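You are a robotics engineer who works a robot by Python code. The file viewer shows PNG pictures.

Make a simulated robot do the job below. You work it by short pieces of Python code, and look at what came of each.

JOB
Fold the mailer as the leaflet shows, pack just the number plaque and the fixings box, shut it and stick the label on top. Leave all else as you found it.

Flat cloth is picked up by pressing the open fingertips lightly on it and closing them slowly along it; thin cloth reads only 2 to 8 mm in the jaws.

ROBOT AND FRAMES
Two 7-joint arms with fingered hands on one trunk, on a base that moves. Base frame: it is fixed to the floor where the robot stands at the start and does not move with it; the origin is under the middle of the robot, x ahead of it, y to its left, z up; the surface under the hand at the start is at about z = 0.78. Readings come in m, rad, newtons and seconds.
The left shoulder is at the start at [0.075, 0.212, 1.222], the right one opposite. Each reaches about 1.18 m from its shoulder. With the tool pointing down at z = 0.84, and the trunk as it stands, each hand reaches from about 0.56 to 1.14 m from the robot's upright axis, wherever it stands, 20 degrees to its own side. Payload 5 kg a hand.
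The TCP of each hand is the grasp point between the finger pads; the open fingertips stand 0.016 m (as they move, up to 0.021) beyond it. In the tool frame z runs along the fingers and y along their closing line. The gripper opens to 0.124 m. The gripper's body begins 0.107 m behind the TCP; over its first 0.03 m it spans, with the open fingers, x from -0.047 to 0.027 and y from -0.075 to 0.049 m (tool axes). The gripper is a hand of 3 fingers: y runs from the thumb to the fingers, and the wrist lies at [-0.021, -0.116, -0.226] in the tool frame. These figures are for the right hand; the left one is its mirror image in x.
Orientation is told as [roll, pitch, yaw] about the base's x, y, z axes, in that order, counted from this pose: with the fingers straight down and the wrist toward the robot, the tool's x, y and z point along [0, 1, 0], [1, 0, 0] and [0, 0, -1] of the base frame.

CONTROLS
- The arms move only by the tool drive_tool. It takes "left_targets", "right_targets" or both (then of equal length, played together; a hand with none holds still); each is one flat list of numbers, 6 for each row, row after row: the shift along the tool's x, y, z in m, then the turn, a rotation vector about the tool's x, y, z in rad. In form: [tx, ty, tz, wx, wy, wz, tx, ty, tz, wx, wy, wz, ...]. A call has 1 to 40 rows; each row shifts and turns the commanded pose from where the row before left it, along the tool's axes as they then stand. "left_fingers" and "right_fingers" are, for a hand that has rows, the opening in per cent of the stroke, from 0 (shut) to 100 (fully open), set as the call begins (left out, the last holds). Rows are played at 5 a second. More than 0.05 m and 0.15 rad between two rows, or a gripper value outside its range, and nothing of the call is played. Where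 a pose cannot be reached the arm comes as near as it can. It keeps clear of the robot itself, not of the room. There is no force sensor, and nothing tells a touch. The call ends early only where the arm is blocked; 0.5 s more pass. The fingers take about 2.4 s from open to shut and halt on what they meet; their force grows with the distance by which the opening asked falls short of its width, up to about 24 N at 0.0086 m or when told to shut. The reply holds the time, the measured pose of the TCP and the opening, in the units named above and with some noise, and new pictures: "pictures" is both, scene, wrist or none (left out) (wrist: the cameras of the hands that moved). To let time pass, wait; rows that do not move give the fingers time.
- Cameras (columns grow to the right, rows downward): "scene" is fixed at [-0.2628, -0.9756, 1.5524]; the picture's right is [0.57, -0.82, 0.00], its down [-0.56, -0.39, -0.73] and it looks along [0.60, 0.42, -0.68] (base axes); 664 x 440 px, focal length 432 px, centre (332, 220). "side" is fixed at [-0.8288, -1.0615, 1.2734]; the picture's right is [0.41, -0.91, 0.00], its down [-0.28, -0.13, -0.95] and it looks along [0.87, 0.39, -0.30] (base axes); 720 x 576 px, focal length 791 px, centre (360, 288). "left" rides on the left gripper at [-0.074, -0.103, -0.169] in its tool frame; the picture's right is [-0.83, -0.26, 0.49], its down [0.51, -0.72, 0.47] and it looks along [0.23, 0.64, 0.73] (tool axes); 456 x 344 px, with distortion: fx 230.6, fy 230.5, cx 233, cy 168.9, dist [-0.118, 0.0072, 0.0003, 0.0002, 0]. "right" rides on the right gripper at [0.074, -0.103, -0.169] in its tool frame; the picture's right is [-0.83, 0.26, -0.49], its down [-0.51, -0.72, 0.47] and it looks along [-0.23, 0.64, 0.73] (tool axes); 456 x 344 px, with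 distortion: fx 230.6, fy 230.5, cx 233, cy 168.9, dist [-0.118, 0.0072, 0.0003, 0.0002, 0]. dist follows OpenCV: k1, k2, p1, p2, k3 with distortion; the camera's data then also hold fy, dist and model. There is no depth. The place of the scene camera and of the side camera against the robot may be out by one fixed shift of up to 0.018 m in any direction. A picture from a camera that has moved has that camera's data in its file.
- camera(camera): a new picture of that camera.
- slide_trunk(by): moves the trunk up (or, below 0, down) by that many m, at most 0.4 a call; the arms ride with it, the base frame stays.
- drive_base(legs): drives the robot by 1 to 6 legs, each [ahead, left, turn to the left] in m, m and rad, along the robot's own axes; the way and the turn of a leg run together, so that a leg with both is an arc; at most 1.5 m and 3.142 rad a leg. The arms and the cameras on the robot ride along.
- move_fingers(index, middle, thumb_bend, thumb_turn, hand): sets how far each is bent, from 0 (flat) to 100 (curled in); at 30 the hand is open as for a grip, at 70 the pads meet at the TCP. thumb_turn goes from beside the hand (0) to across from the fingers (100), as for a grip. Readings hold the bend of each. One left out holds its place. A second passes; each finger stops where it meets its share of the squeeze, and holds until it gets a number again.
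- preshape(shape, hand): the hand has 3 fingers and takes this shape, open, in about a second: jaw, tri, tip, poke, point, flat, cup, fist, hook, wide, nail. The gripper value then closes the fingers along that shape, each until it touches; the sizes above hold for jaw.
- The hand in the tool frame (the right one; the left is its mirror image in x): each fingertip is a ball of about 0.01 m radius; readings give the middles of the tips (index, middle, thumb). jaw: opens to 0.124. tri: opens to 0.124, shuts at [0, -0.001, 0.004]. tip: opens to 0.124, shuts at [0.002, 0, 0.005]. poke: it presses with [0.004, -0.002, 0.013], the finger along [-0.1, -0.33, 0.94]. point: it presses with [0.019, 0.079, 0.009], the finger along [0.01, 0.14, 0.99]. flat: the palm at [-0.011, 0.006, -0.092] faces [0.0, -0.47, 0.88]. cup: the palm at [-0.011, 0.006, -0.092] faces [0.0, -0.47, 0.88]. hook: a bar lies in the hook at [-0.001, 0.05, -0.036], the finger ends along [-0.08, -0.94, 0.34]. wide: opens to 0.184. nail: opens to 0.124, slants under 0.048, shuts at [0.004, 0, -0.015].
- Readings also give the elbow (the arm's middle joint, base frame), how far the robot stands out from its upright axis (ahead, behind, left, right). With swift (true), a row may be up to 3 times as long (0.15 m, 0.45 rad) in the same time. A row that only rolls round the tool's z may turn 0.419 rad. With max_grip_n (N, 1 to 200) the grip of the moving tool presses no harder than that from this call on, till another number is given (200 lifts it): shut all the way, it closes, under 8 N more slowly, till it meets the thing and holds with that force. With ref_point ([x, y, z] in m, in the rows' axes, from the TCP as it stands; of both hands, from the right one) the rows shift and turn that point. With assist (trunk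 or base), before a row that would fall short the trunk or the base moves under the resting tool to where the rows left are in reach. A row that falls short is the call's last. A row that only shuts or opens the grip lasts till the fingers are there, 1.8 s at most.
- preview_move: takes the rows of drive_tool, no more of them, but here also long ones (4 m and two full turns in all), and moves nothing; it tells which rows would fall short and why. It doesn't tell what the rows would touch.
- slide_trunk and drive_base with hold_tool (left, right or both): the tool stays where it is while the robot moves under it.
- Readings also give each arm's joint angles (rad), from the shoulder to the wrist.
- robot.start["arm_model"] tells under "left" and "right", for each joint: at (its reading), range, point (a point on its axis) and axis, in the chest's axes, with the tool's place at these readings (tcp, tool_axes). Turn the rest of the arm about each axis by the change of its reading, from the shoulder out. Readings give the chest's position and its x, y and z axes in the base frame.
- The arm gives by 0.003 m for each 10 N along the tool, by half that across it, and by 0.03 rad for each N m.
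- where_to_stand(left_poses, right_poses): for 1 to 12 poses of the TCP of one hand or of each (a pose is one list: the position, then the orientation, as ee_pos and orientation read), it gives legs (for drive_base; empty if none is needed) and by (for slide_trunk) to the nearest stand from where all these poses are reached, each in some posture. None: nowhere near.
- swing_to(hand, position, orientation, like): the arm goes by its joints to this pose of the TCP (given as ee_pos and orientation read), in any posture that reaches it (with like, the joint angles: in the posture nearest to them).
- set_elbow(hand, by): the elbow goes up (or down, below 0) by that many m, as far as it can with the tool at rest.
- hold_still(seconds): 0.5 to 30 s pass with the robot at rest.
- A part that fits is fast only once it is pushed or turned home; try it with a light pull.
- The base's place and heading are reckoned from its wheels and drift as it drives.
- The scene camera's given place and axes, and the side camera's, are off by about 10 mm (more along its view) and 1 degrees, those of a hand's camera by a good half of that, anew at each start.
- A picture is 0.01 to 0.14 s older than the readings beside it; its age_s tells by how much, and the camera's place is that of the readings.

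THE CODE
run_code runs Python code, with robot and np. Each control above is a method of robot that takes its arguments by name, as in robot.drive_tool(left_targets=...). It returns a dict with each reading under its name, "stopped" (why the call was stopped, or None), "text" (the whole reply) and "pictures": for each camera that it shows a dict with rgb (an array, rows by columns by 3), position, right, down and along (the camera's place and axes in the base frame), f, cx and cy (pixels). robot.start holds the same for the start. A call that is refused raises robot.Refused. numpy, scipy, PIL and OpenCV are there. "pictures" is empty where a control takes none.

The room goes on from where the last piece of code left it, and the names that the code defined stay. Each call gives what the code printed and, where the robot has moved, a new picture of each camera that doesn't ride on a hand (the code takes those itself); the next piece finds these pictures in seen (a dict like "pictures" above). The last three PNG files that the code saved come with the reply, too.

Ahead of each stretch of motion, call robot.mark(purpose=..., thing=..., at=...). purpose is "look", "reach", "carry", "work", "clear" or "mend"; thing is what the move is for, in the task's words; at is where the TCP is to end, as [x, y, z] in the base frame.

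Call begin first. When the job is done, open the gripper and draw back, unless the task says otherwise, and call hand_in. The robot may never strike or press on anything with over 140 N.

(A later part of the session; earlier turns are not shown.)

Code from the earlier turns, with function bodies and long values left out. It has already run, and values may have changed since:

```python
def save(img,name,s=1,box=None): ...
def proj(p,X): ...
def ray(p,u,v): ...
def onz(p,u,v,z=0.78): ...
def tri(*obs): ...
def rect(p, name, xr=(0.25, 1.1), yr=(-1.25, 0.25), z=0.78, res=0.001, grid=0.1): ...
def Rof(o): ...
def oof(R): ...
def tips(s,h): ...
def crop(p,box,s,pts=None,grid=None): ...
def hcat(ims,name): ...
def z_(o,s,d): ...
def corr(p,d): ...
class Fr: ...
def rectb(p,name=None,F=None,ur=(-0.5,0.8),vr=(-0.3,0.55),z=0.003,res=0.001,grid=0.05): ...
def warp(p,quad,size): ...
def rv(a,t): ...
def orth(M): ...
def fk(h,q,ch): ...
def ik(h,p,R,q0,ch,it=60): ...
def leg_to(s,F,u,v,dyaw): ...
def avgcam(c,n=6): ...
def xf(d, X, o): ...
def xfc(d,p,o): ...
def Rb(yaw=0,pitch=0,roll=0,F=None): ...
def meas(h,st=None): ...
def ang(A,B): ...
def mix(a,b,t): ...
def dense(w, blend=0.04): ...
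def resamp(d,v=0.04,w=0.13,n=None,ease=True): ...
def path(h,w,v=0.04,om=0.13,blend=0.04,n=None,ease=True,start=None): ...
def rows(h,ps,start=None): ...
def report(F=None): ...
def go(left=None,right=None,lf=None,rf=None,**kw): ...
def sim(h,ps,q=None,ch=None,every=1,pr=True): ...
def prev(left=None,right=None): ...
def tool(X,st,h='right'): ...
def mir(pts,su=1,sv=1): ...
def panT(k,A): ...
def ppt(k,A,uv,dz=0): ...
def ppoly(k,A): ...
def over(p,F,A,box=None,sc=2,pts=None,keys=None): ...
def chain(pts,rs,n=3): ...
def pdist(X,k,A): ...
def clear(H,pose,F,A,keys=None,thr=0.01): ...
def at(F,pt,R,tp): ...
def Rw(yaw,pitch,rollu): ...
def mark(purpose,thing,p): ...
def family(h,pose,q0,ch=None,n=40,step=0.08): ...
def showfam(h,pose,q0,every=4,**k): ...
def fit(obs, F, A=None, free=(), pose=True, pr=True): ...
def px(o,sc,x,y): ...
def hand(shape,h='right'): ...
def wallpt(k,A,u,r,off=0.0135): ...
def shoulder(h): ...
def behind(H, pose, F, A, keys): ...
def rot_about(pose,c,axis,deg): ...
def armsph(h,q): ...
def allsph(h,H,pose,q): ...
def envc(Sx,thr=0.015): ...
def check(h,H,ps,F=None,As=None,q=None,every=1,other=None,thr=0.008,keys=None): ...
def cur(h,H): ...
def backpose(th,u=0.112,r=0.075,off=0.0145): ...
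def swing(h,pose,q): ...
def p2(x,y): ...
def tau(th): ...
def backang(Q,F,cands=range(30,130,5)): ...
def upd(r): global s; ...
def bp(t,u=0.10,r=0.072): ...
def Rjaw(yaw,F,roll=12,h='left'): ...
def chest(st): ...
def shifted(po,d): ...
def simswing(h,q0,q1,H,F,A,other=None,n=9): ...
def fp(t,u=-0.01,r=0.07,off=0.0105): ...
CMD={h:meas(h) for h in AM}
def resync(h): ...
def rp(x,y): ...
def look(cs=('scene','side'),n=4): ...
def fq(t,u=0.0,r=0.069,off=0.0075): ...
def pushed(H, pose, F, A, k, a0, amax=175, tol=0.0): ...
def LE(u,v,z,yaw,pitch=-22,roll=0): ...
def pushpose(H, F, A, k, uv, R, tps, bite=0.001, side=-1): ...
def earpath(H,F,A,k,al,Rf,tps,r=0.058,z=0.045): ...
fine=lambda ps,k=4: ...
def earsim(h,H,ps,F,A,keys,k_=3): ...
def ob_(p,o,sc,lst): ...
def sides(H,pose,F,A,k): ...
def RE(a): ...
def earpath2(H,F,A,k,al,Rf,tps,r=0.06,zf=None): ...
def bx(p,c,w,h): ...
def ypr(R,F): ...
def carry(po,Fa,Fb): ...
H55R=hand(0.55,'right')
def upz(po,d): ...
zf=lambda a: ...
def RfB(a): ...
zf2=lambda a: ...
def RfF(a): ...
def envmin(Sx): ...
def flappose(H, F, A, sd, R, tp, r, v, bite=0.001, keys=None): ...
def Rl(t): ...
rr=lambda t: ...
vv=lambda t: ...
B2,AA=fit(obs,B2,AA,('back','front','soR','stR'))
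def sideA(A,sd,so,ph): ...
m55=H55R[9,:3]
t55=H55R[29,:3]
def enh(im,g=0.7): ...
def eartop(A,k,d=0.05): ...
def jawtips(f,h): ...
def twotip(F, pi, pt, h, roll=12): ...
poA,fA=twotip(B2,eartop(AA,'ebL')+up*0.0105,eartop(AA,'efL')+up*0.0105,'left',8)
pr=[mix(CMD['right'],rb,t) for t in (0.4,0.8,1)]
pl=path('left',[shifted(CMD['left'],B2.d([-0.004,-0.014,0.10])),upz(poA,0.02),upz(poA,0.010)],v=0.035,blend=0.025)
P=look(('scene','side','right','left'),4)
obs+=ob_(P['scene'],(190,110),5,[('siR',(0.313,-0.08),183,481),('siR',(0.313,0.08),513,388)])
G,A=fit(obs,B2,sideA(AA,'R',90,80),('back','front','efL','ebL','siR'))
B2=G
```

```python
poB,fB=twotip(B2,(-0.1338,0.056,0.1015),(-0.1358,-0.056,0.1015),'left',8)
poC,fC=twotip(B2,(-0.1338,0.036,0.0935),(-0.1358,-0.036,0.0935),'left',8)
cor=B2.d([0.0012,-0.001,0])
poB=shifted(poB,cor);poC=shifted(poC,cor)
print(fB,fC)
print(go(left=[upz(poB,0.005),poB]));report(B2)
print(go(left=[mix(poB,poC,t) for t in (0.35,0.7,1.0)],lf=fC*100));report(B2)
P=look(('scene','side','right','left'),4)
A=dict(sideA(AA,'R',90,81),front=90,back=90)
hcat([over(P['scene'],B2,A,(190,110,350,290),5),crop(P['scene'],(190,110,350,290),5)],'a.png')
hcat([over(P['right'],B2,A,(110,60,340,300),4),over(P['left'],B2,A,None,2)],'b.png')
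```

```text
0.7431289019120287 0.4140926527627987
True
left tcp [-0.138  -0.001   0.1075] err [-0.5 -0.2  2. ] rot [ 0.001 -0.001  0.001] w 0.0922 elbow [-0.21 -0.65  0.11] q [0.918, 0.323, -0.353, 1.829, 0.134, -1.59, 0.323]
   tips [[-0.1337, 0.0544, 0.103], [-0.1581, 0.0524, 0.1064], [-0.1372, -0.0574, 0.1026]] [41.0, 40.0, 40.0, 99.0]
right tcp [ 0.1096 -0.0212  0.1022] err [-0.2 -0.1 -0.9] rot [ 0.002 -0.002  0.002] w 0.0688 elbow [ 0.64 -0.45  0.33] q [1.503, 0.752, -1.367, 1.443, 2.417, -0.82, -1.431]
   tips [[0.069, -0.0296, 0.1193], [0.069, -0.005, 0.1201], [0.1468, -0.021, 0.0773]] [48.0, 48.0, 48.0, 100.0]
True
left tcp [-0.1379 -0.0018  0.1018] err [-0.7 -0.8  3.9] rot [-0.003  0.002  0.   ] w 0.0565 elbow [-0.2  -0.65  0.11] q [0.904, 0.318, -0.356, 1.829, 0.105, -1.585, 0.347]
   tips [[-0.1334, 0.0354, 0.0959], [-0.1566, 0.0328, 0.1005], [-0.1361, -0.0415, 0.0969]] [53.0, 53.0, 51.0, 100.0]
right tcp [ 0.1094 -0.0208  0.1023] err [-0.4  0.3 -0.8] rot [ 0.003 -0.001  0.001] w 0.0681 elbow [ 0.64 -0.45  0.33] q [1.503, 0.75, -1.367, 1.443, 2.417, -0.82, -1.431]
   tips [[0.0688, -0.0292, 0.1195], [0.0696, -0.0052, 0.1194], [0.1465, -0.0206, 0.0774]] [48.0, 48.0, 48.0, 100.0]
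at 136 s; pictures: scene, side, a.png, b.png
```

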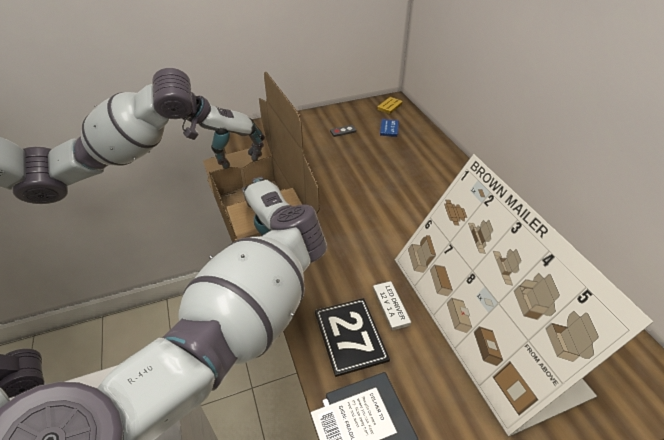

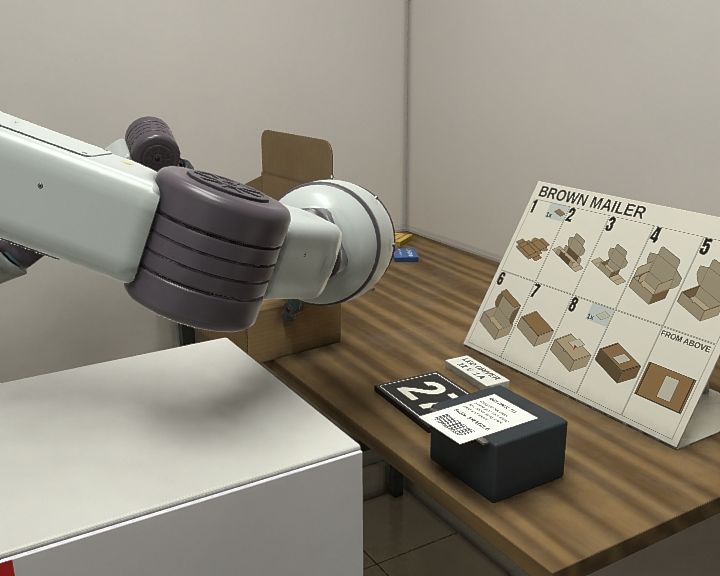

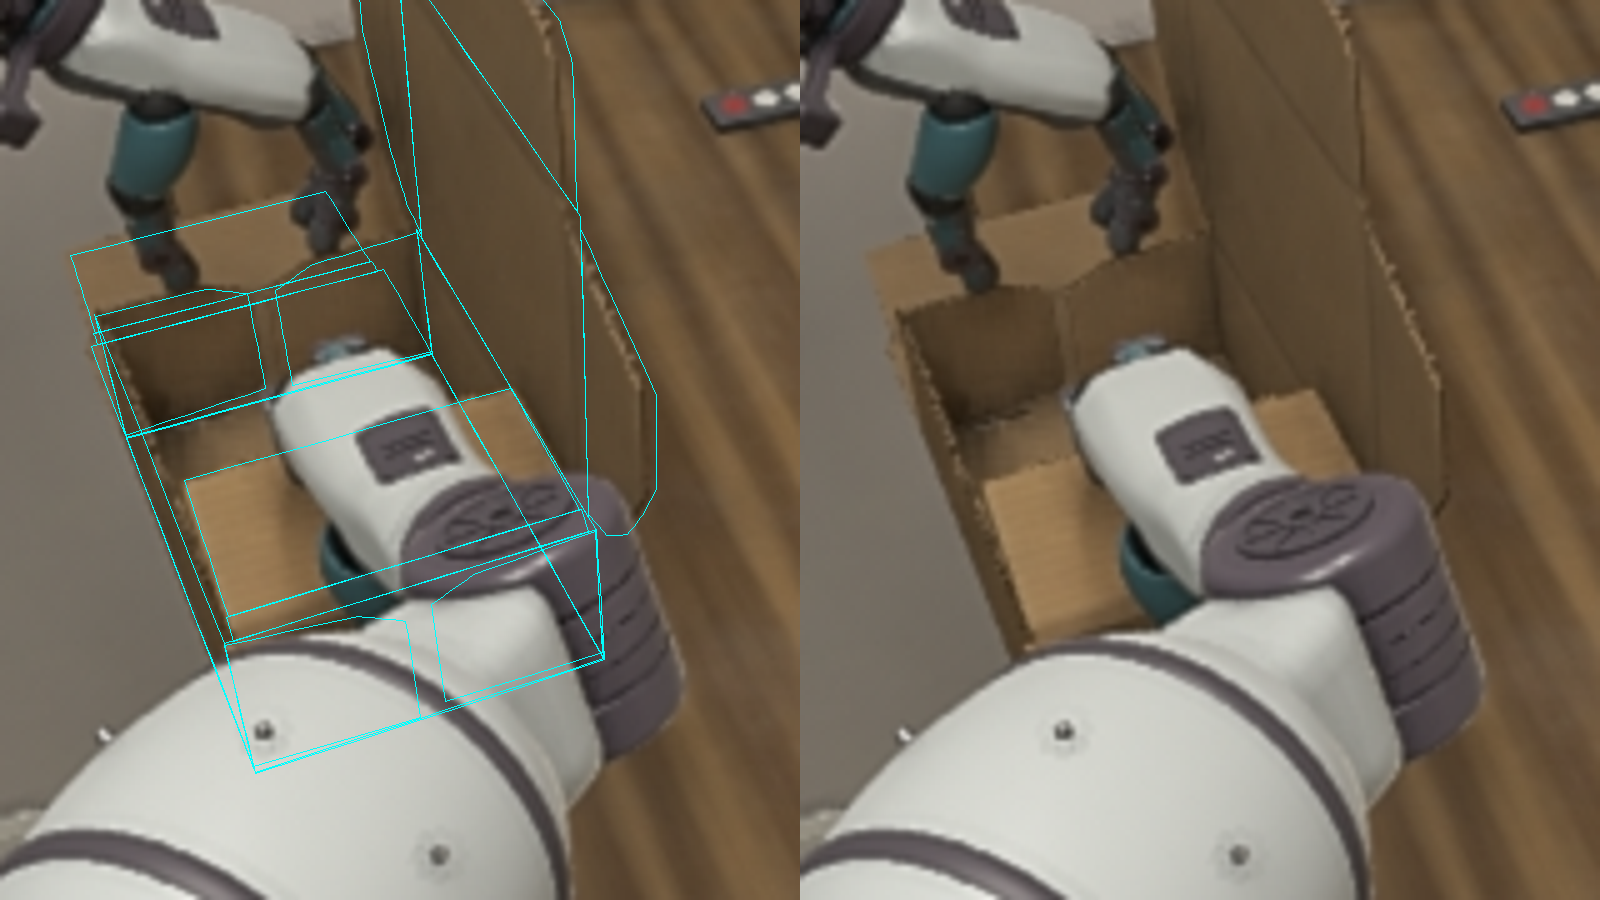

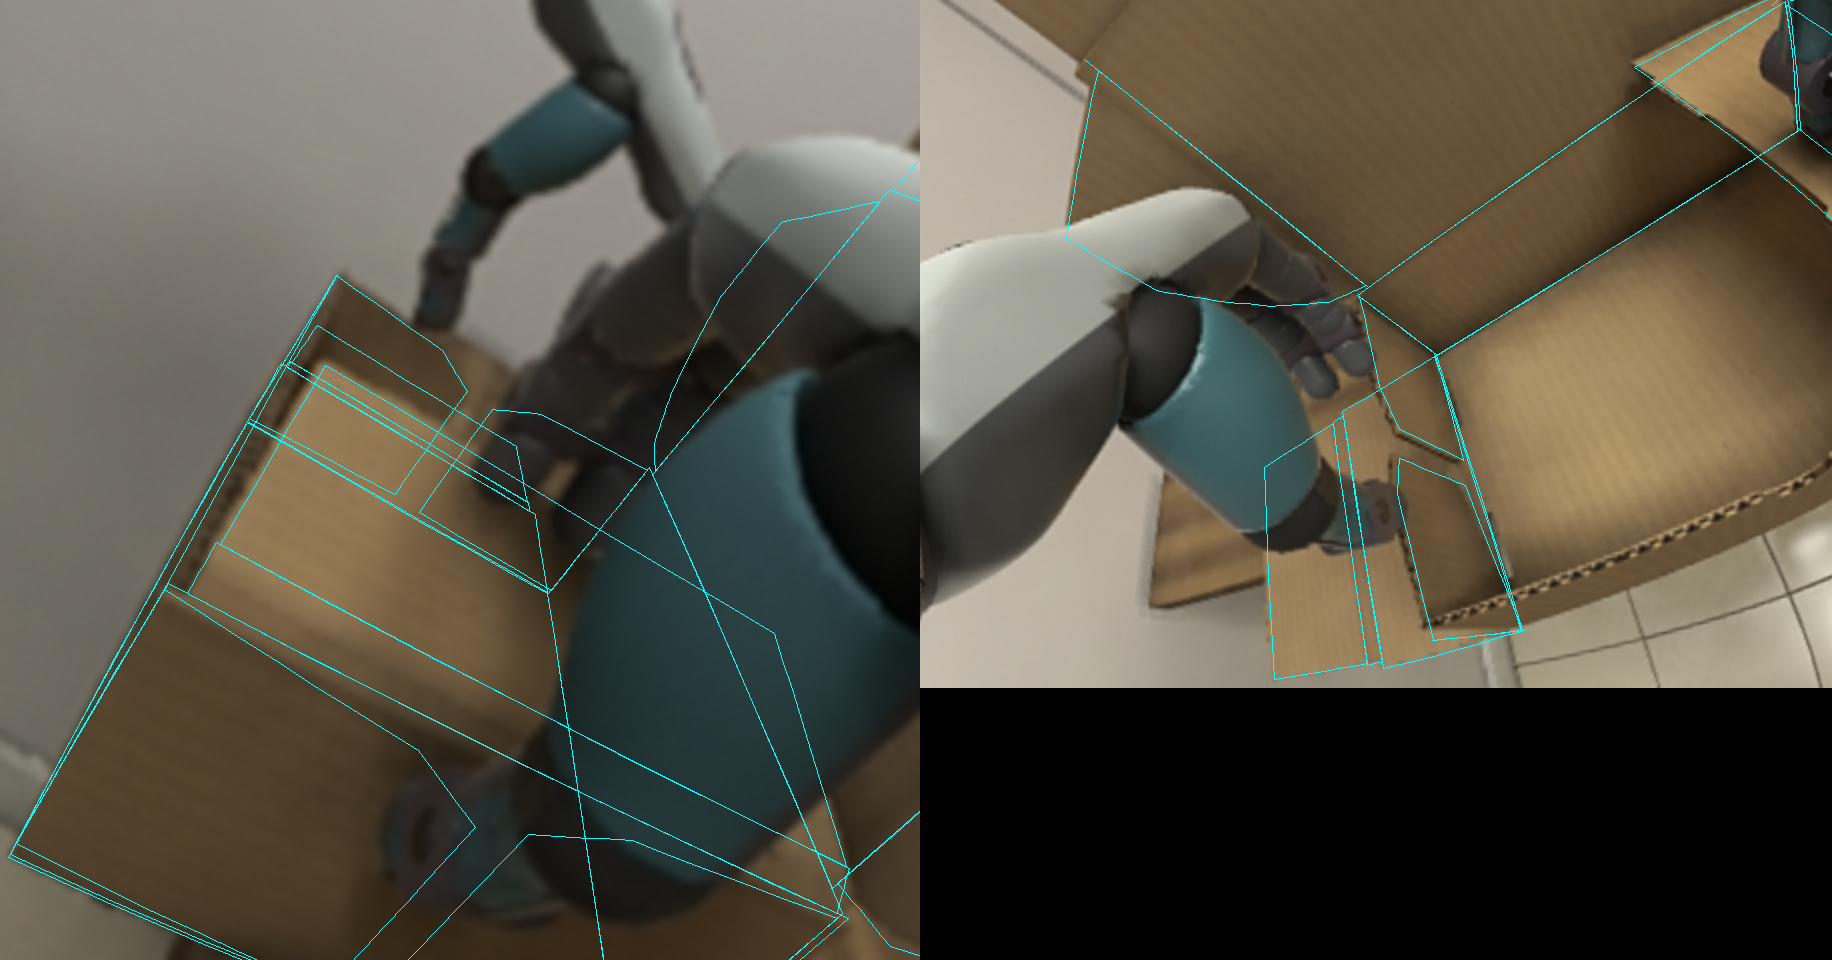

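```python
AA.update(front=89,back=89)
sch=[(90,88,29,0.157),(90,99,26,0.158),(90,110,21,0.161),(90,119,16,0.165)]
As=[sideA(AA,'R',so,ph) for so,ph,_,_ in sch]
ro2=[flappose(H55R,B2,A,'R',Rb(90,pt,0,B2),m55,r,-0.006,keys=['siR']) for A,(so,ph,pt,r) in zip(As,sch)]
for x,po in zip(sch,ro2): print(x,B2.l(po[0]).round(3),'f',B2.l(po[0]+po[1]@m55).round(3),'t',B2.l(po[0]+po[1]@t55).round(3))
mark('work','right inner wall of the mailer',ro2[-1][0])
print(go(left=[upz(CMD['left'],0.002)]*2,right=[CMD['right']]+ro2[:3],lf=46));report(B2)
P=look(('scene','side','right','left'),3)
A=As[2]
hcat([over(P['scene'],B2,A,(190,110,350,290),5),crop(P['scene'],(190,110,350,290),5)],'a.png')
hcat([over(P['right'],B2,A,(110,60,340,300),4),over(P['left'],B2,A,None,2)],'b.png')
```

```text
(90, 88, 29, 0.157) [ 0.107 -0.022  0.095] f [ 0.066 -0.006  0.112] t [ 0.145 -0.022  0.071]
(90, 99, 26, 0.158) [ 0.105 -0.022  0.085] f [ 0.063 -0.006  0.1  ] t [ 0.144 -0.022  0.063]
(90, 110, 21, 0.161) [ 0.103 -0.022  0.075] f [ 0.06  -0.006  0.086] t [ 0.144 -0.022  0.057]
(90, 119, 16, 0.165) [ 0.103 -0.022  0.067] f [ 0.059 -0.006  0.074] t [ 0.145 -0.022  0.052]
True
left tcp [-0.1377 -0.0014  0.1023] err [-0.4 -0.4  2.4] rot [ 0.004 -0.001 -0.   ] w 0.0568 elbow [-0.2  -0.66  0.11] q [0.901, 0.318, -0.356, 1.831, 0.103, -1.578, 0.351]
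   tips [[-0.1326, 0.0369, 0.0977], [-0.1567, 0.0349, 0.1012], [-0.1346, -0.0415, 0.0973]] [52.0, 52.0, 51.0, 100.0]
right tcp [ 0.1022 -0.0221  0.0744] err [-1.2 -0.1 -0.9] rot [-0.002  0.003 -0.001] w 0.0683 elbow [ 0.63 -0.44  0.35] q [1.581, 0.719, -1.491, 1.445, 2.29, -0.78, -1.304]
   tips [[0.0594, -0.0303, 0.0853], [0.0584, -0.0063, 0.0859], [0.1429, -0.0223, 0.0538]] [48.0, 48.0, 48.0, 100.0]
at 137 s; pictures: scene, side, a.png, b.png
```

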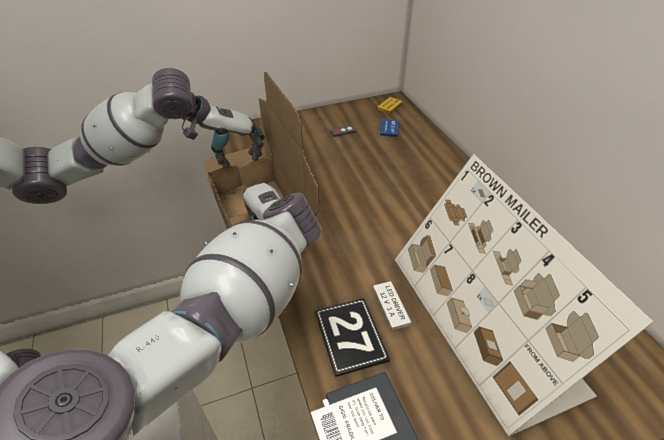

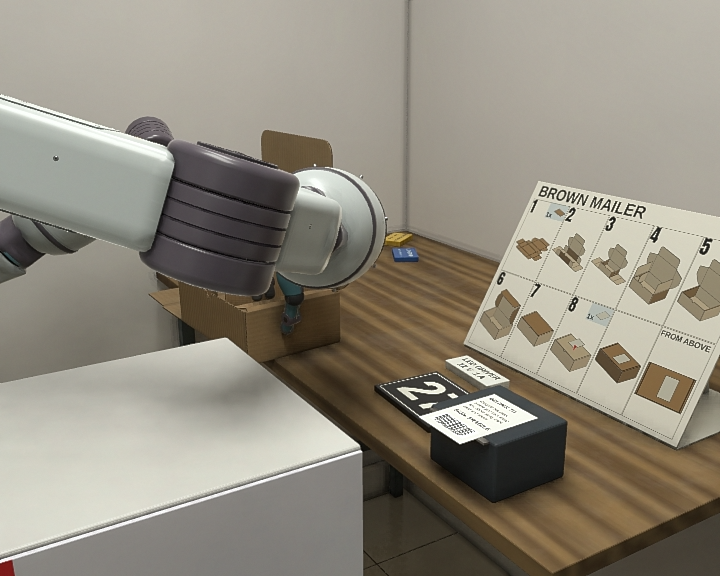

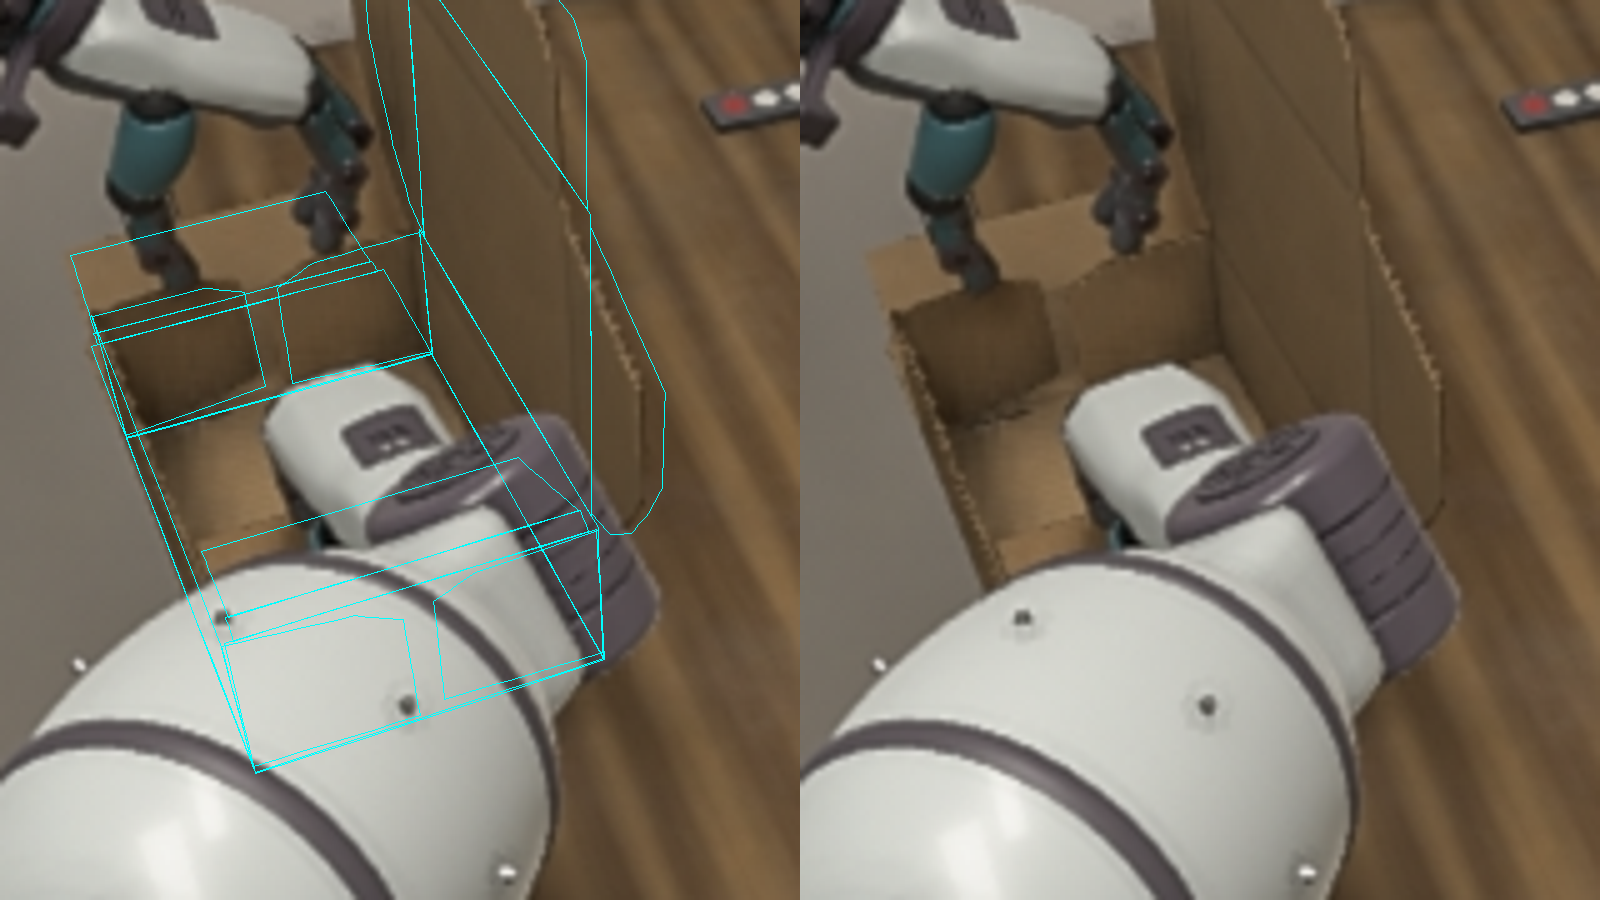

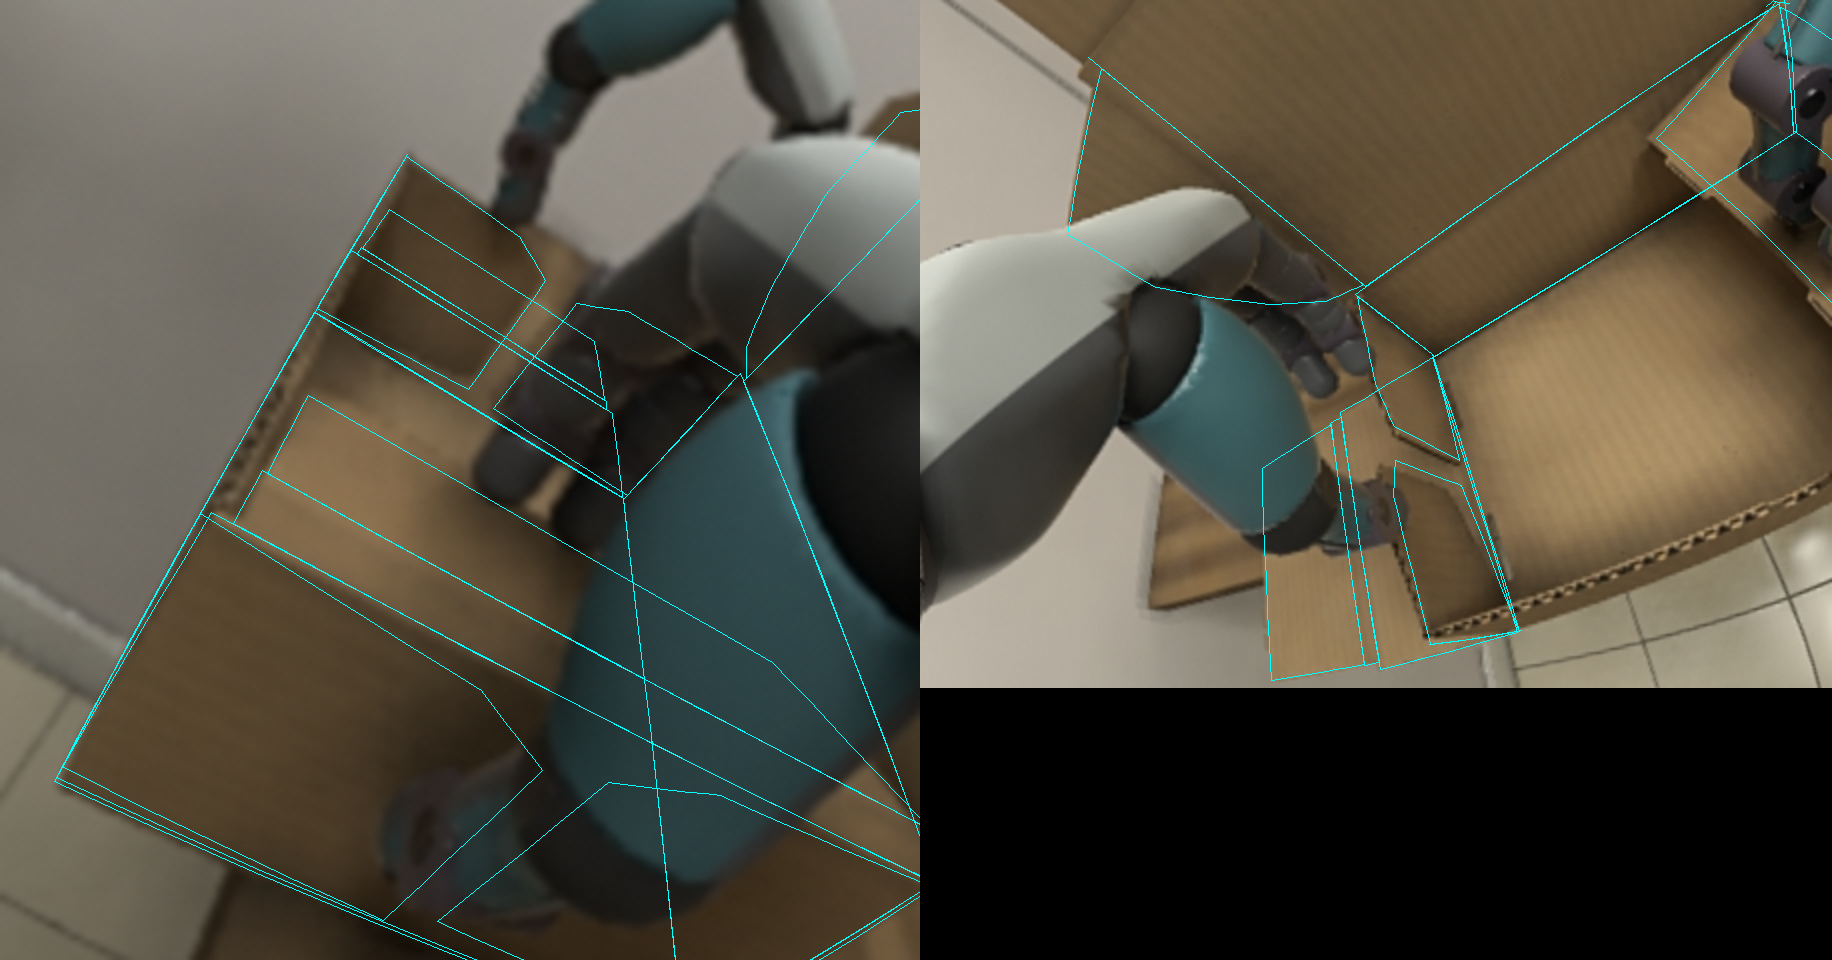

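```python
def pinchpose(F,pf,pt,v,sd='R',h='right'):
    g=1 if sd=='R' else -1
    pf=np.array(pf);pt=np.array(pt);L=np.linalg.norm(pf-pt);f=(L-0.021)/0.1225
    pit=np.degrees(np.arctan2(pf[1]-pt[1],pt[0]-pf[0]))-1.0
    R=Rb(g*90,pit,0,F);m=(pf+pt)/2
    return at(F,(g*m[0],v,m[1]),R,(0,0,0.004)),f
st=[((0.059,0.074),(0.145,0.052)),((0.0595,0.064),(0.146,0.047))]
pa=[pinchpose(B2,a,b,-0.022)[0] for a,b in st]
st2=[((0.067,0.056),(0.1455,0.044)),((0.077,0.046),(0.1455,0.040)),((0.087,0.039),(0.1455,0.037))]
pb=[pinchpose(B2,a,b,-0.022) for a,b in st2];print([round(x[1],2) for x in pb])
check('right',hand(0.3),[x[0] for x in pb],other=cur('left',hand(0.46,'left')))
print(go(right=pa))
print(go(right=[x[0] for x in pb],rf=pb[-1][1]*100));report(B2)
P=look(('scene','side','right','left'),3)
A=sideA(AA,'R',90,158)
hcat([over(P['right'],B2,A,(110,30,340,300),3),crop(P['left'],(256,0,456,260),4)],'b.png')
```

```text
[np.float64(0.48), np.float64(0.39), np.float64(0.31)]
0  m0.77 q [ 1.7  0.7 -1.7  1.5  2.1 -0.8 -1.1] el [ 0.6  -0.41  0.39] {}
1  m0.82 q [ 1.8  0.7 -1.7  1.5  2.  -0.8 -1. ] el [ 0.6  -0.41  0.4 ] {}
2  m0.80 q [ 1.8  0.6 -1.8  1.5  2.  -0.8 -1. ] el [ 0.59 -0.4   0.41] {}
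True
True
left tcp [-0.1356 -0.0017  0.1004] err [ 1.6 -0.7  0.5] rot [ 0.006 -0.001 -0.   ] w 0.0562 elbow [-0.2  -0.66  0.11] q [0.901, 0.318, -0.354, 1.833, 0.103, -1.578, 0.351]
   tips [[-0.1305, 0.0366, 0.0959], [-0.1546, 0.0346, 0.0993], [-0.1327, -0.0411, 0.0957]] [52.0, 52.0, 51.0, 100.0]
right tcp [ 0.1141 -0.0219  0.042 ] err [-2.3  0.1  0. ] rot [-0.003  0.003 -0.004] w 0.0522 elbow [ 0.59 -0.4   0.41] q [1.785, 0.642, -1.759, 1.461, 2.007, -0.775, -0.967]
   tips [[0.0778, -0.0297, 0.0371], [0.0743, -0.0056, 0.0384], [0.1469, -0.0214, 0.0391]] [53.0, 51.0, 55.0, 100.0]
at 140 s; pictures: scene, side, b.png
```

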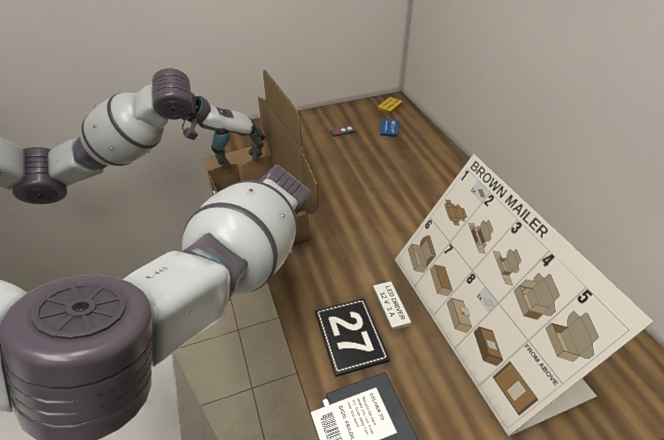

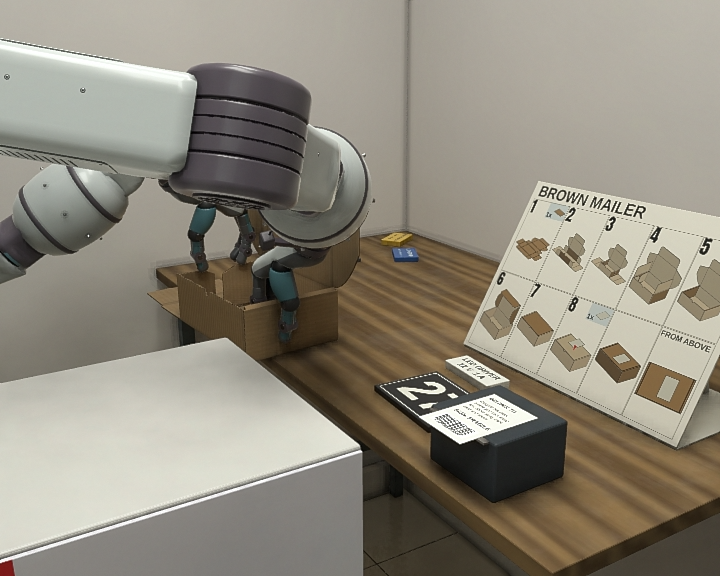

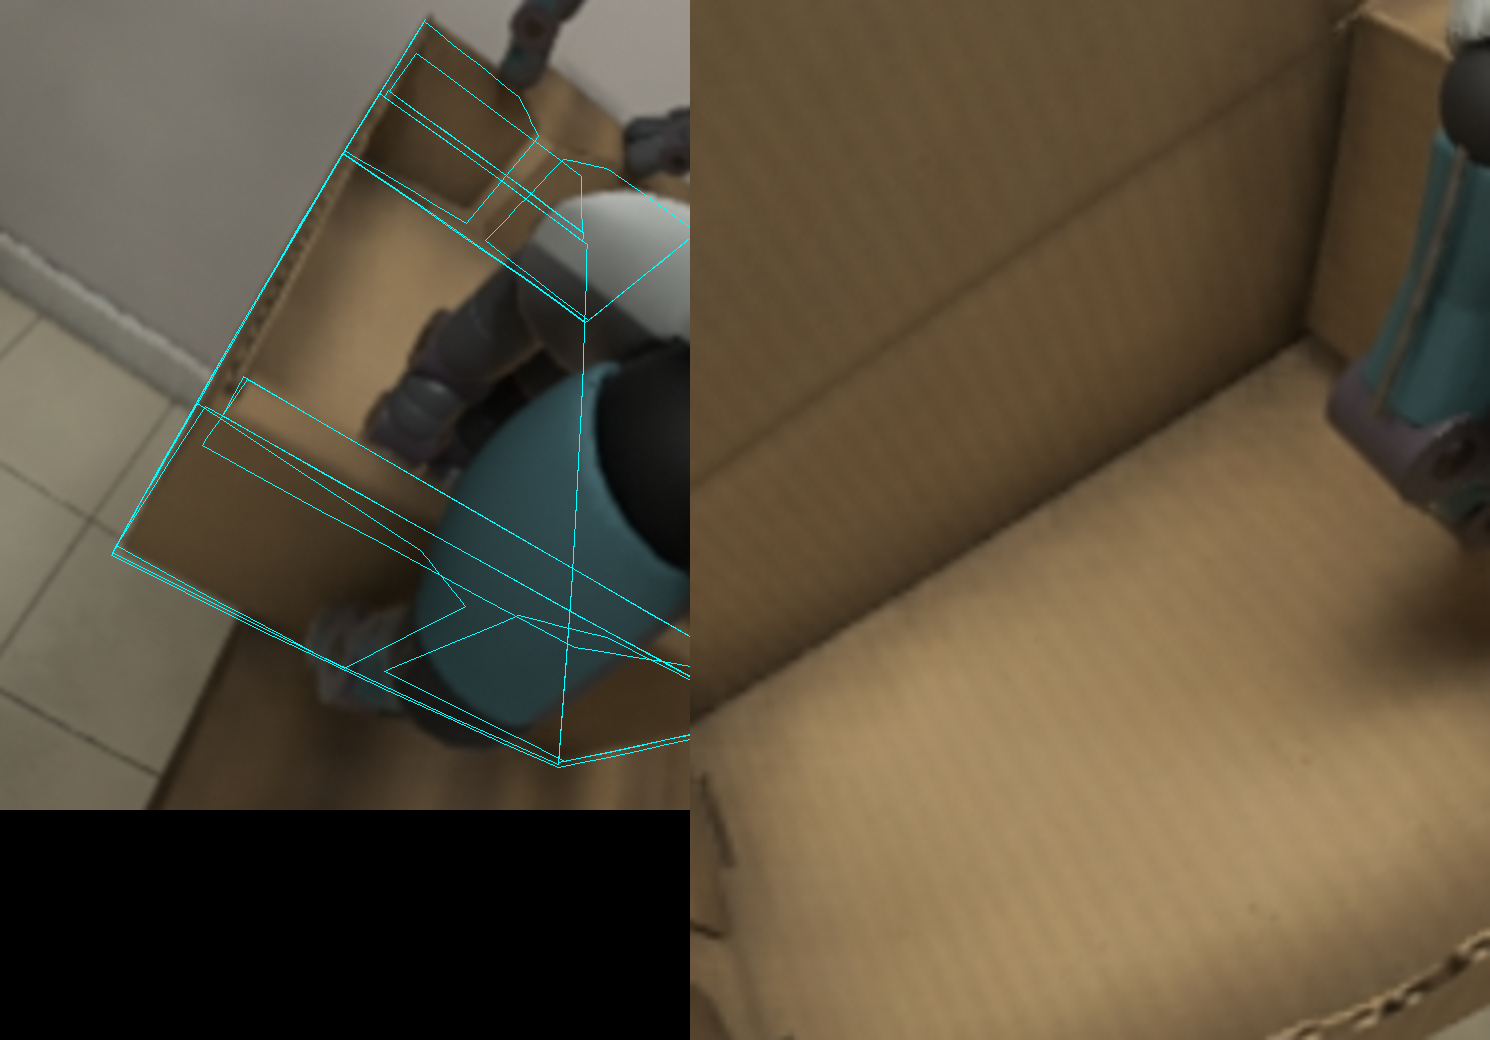

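```python
r=robot.camera(camera='left');print(r['text'])
P=look(('scene','side','right','left'),3)
hcat([over(P['right'],B2,A,None,2),over(P['left'],B2,A,None,2)],'b.png')
enh(crop(P['side'],(160,240,360,380),6)).save('a.png')
```

```text
taken
at 141 s; pictures: b.png, a.png
```

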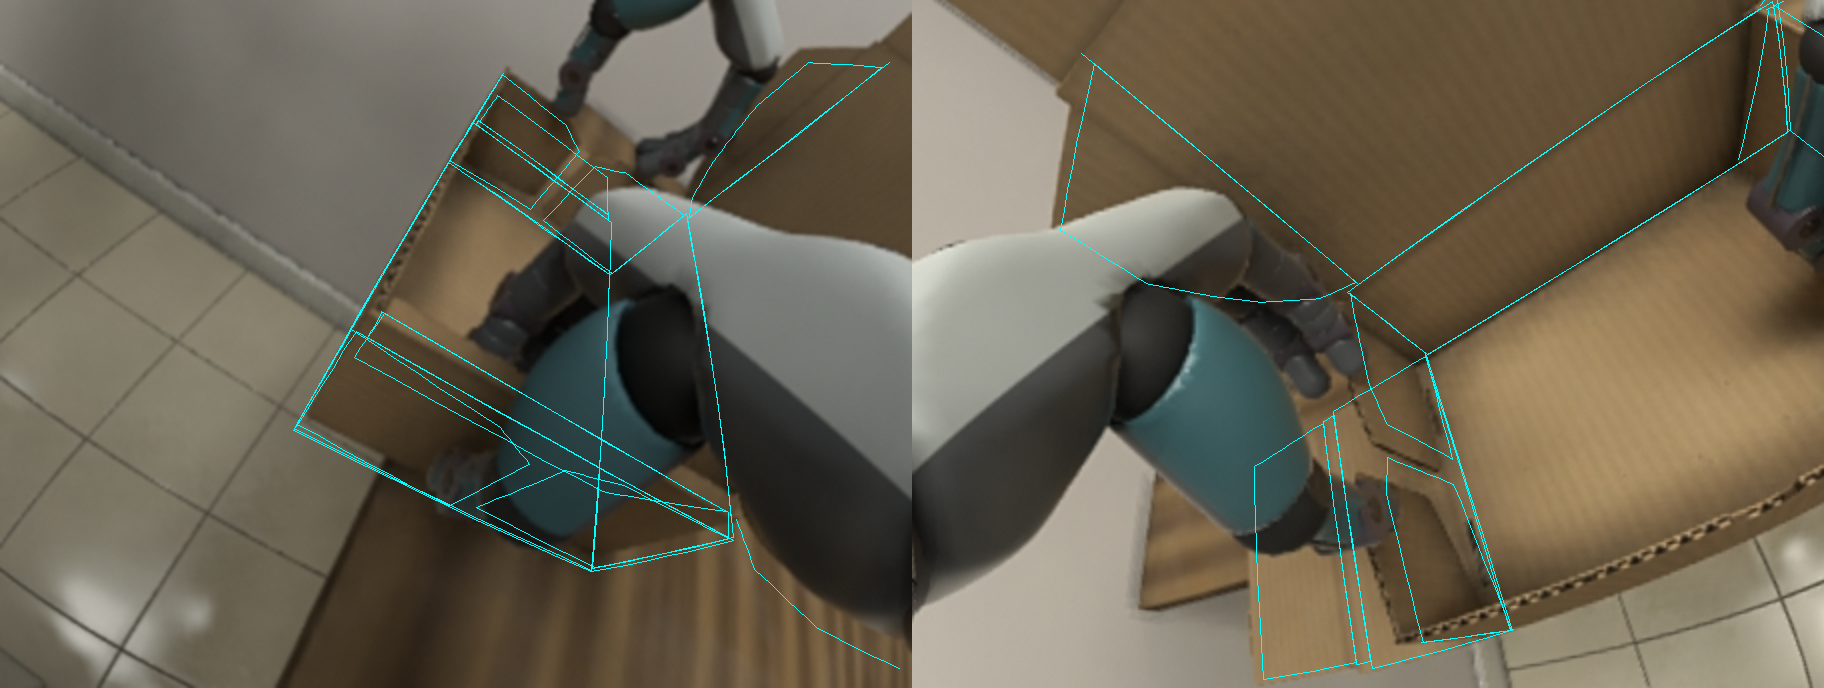

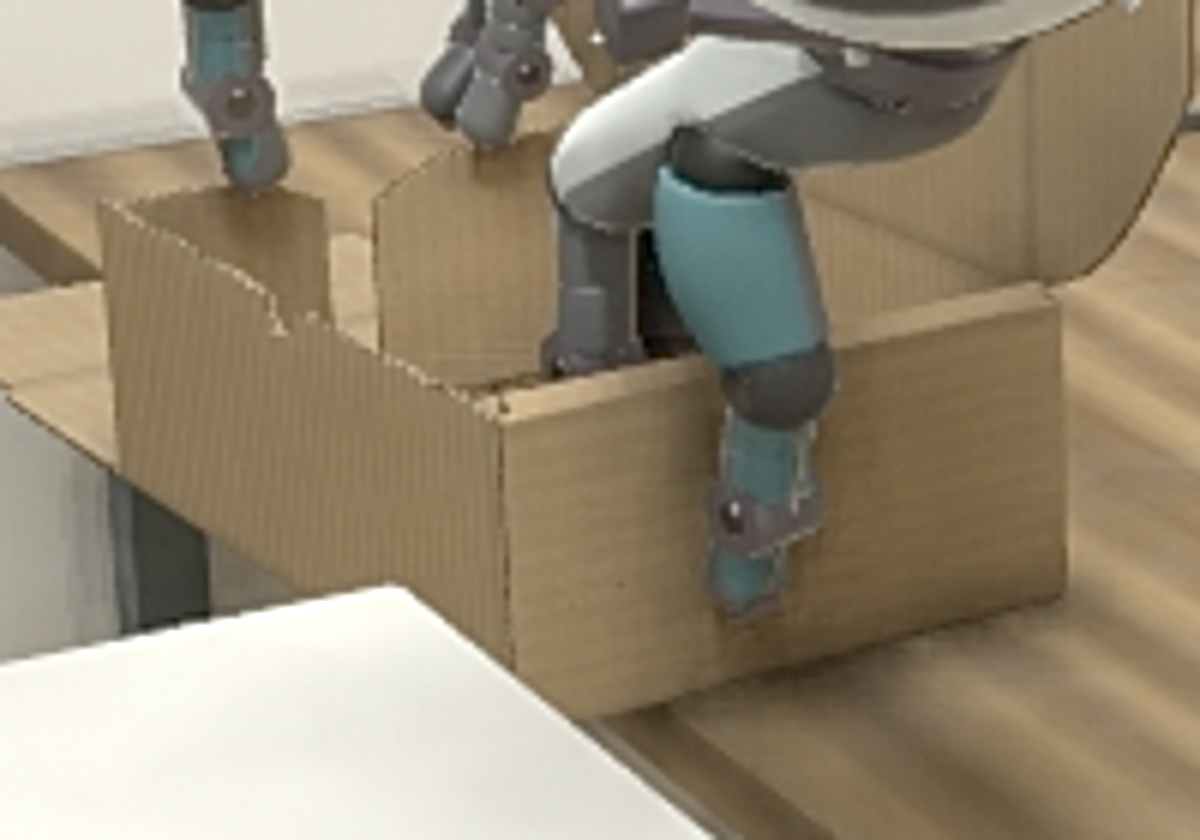

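```python
st3=[((0.092,0.036),(0.1445,0.036)),((0.099,0.034),(0.1445,0.034)),((0.105,0.033),(0.1435,0.033)),((0.107,0.032),(0.1425,0.032))]
pc=[pinchpose(B2,a,b,-0.022) for a,b in st3];print([round(x[1],2) for x in pc])
print(go(right=[x[0] for x in pc]+[pc[-1][0]]*3,rf=5));report(B2)
P=look(('scene','side','right','left'),3)
A=sideA(AA,'R',90,180)
hcat([over(P['right'],B2,A,None,2),crop(P['left'],(0,0,456,344),2)],'b.png')
enh(crop(P['side'],(160,240,360,380),6)).save('a.png')
```

```text
[np.float64(0.26), np.float64(0.2), np.float64(0.14), np.float64(0.12)]
True
left tcp [-0.1357 -0.0018  0.1001] err [ 1.6 -0.9  0.2] rot [ 0.006 -0.001 -0.   ] w 0.0562 elbow [-0.2  -0.66  0.11] q [0.901, 0.318, -0.354, 1.833, 0.103, -1.576, 0.351]
   tips [[-0.1306, 0.0365, 0.0956], [-0.1547, 0.0344, 0.099], [-0.1327, -0.0413, 0.0954]] [52.0, 52.0, 50.0, 100.0]
right tcp [ 0.1237 -0.0213  0.0372] err [-1.   0.7  1.2] rot [-0.001 -0.001 -0.004] w 0.015 elbow [ 0.59 -0.4   0.41] q [1.798, 0.641, -1.778, 1.463, 1.976, -0.785, -0.941]
   tips [[0.1096, -0.0302, 0.033], [0.1081, -0.0052, 0.0341], [0.133, -0.0215, 0.037]] [68.0, 67.0, 67.0, 100.0]
at 142 s; pictures: scene, side, b.png, a.png
```

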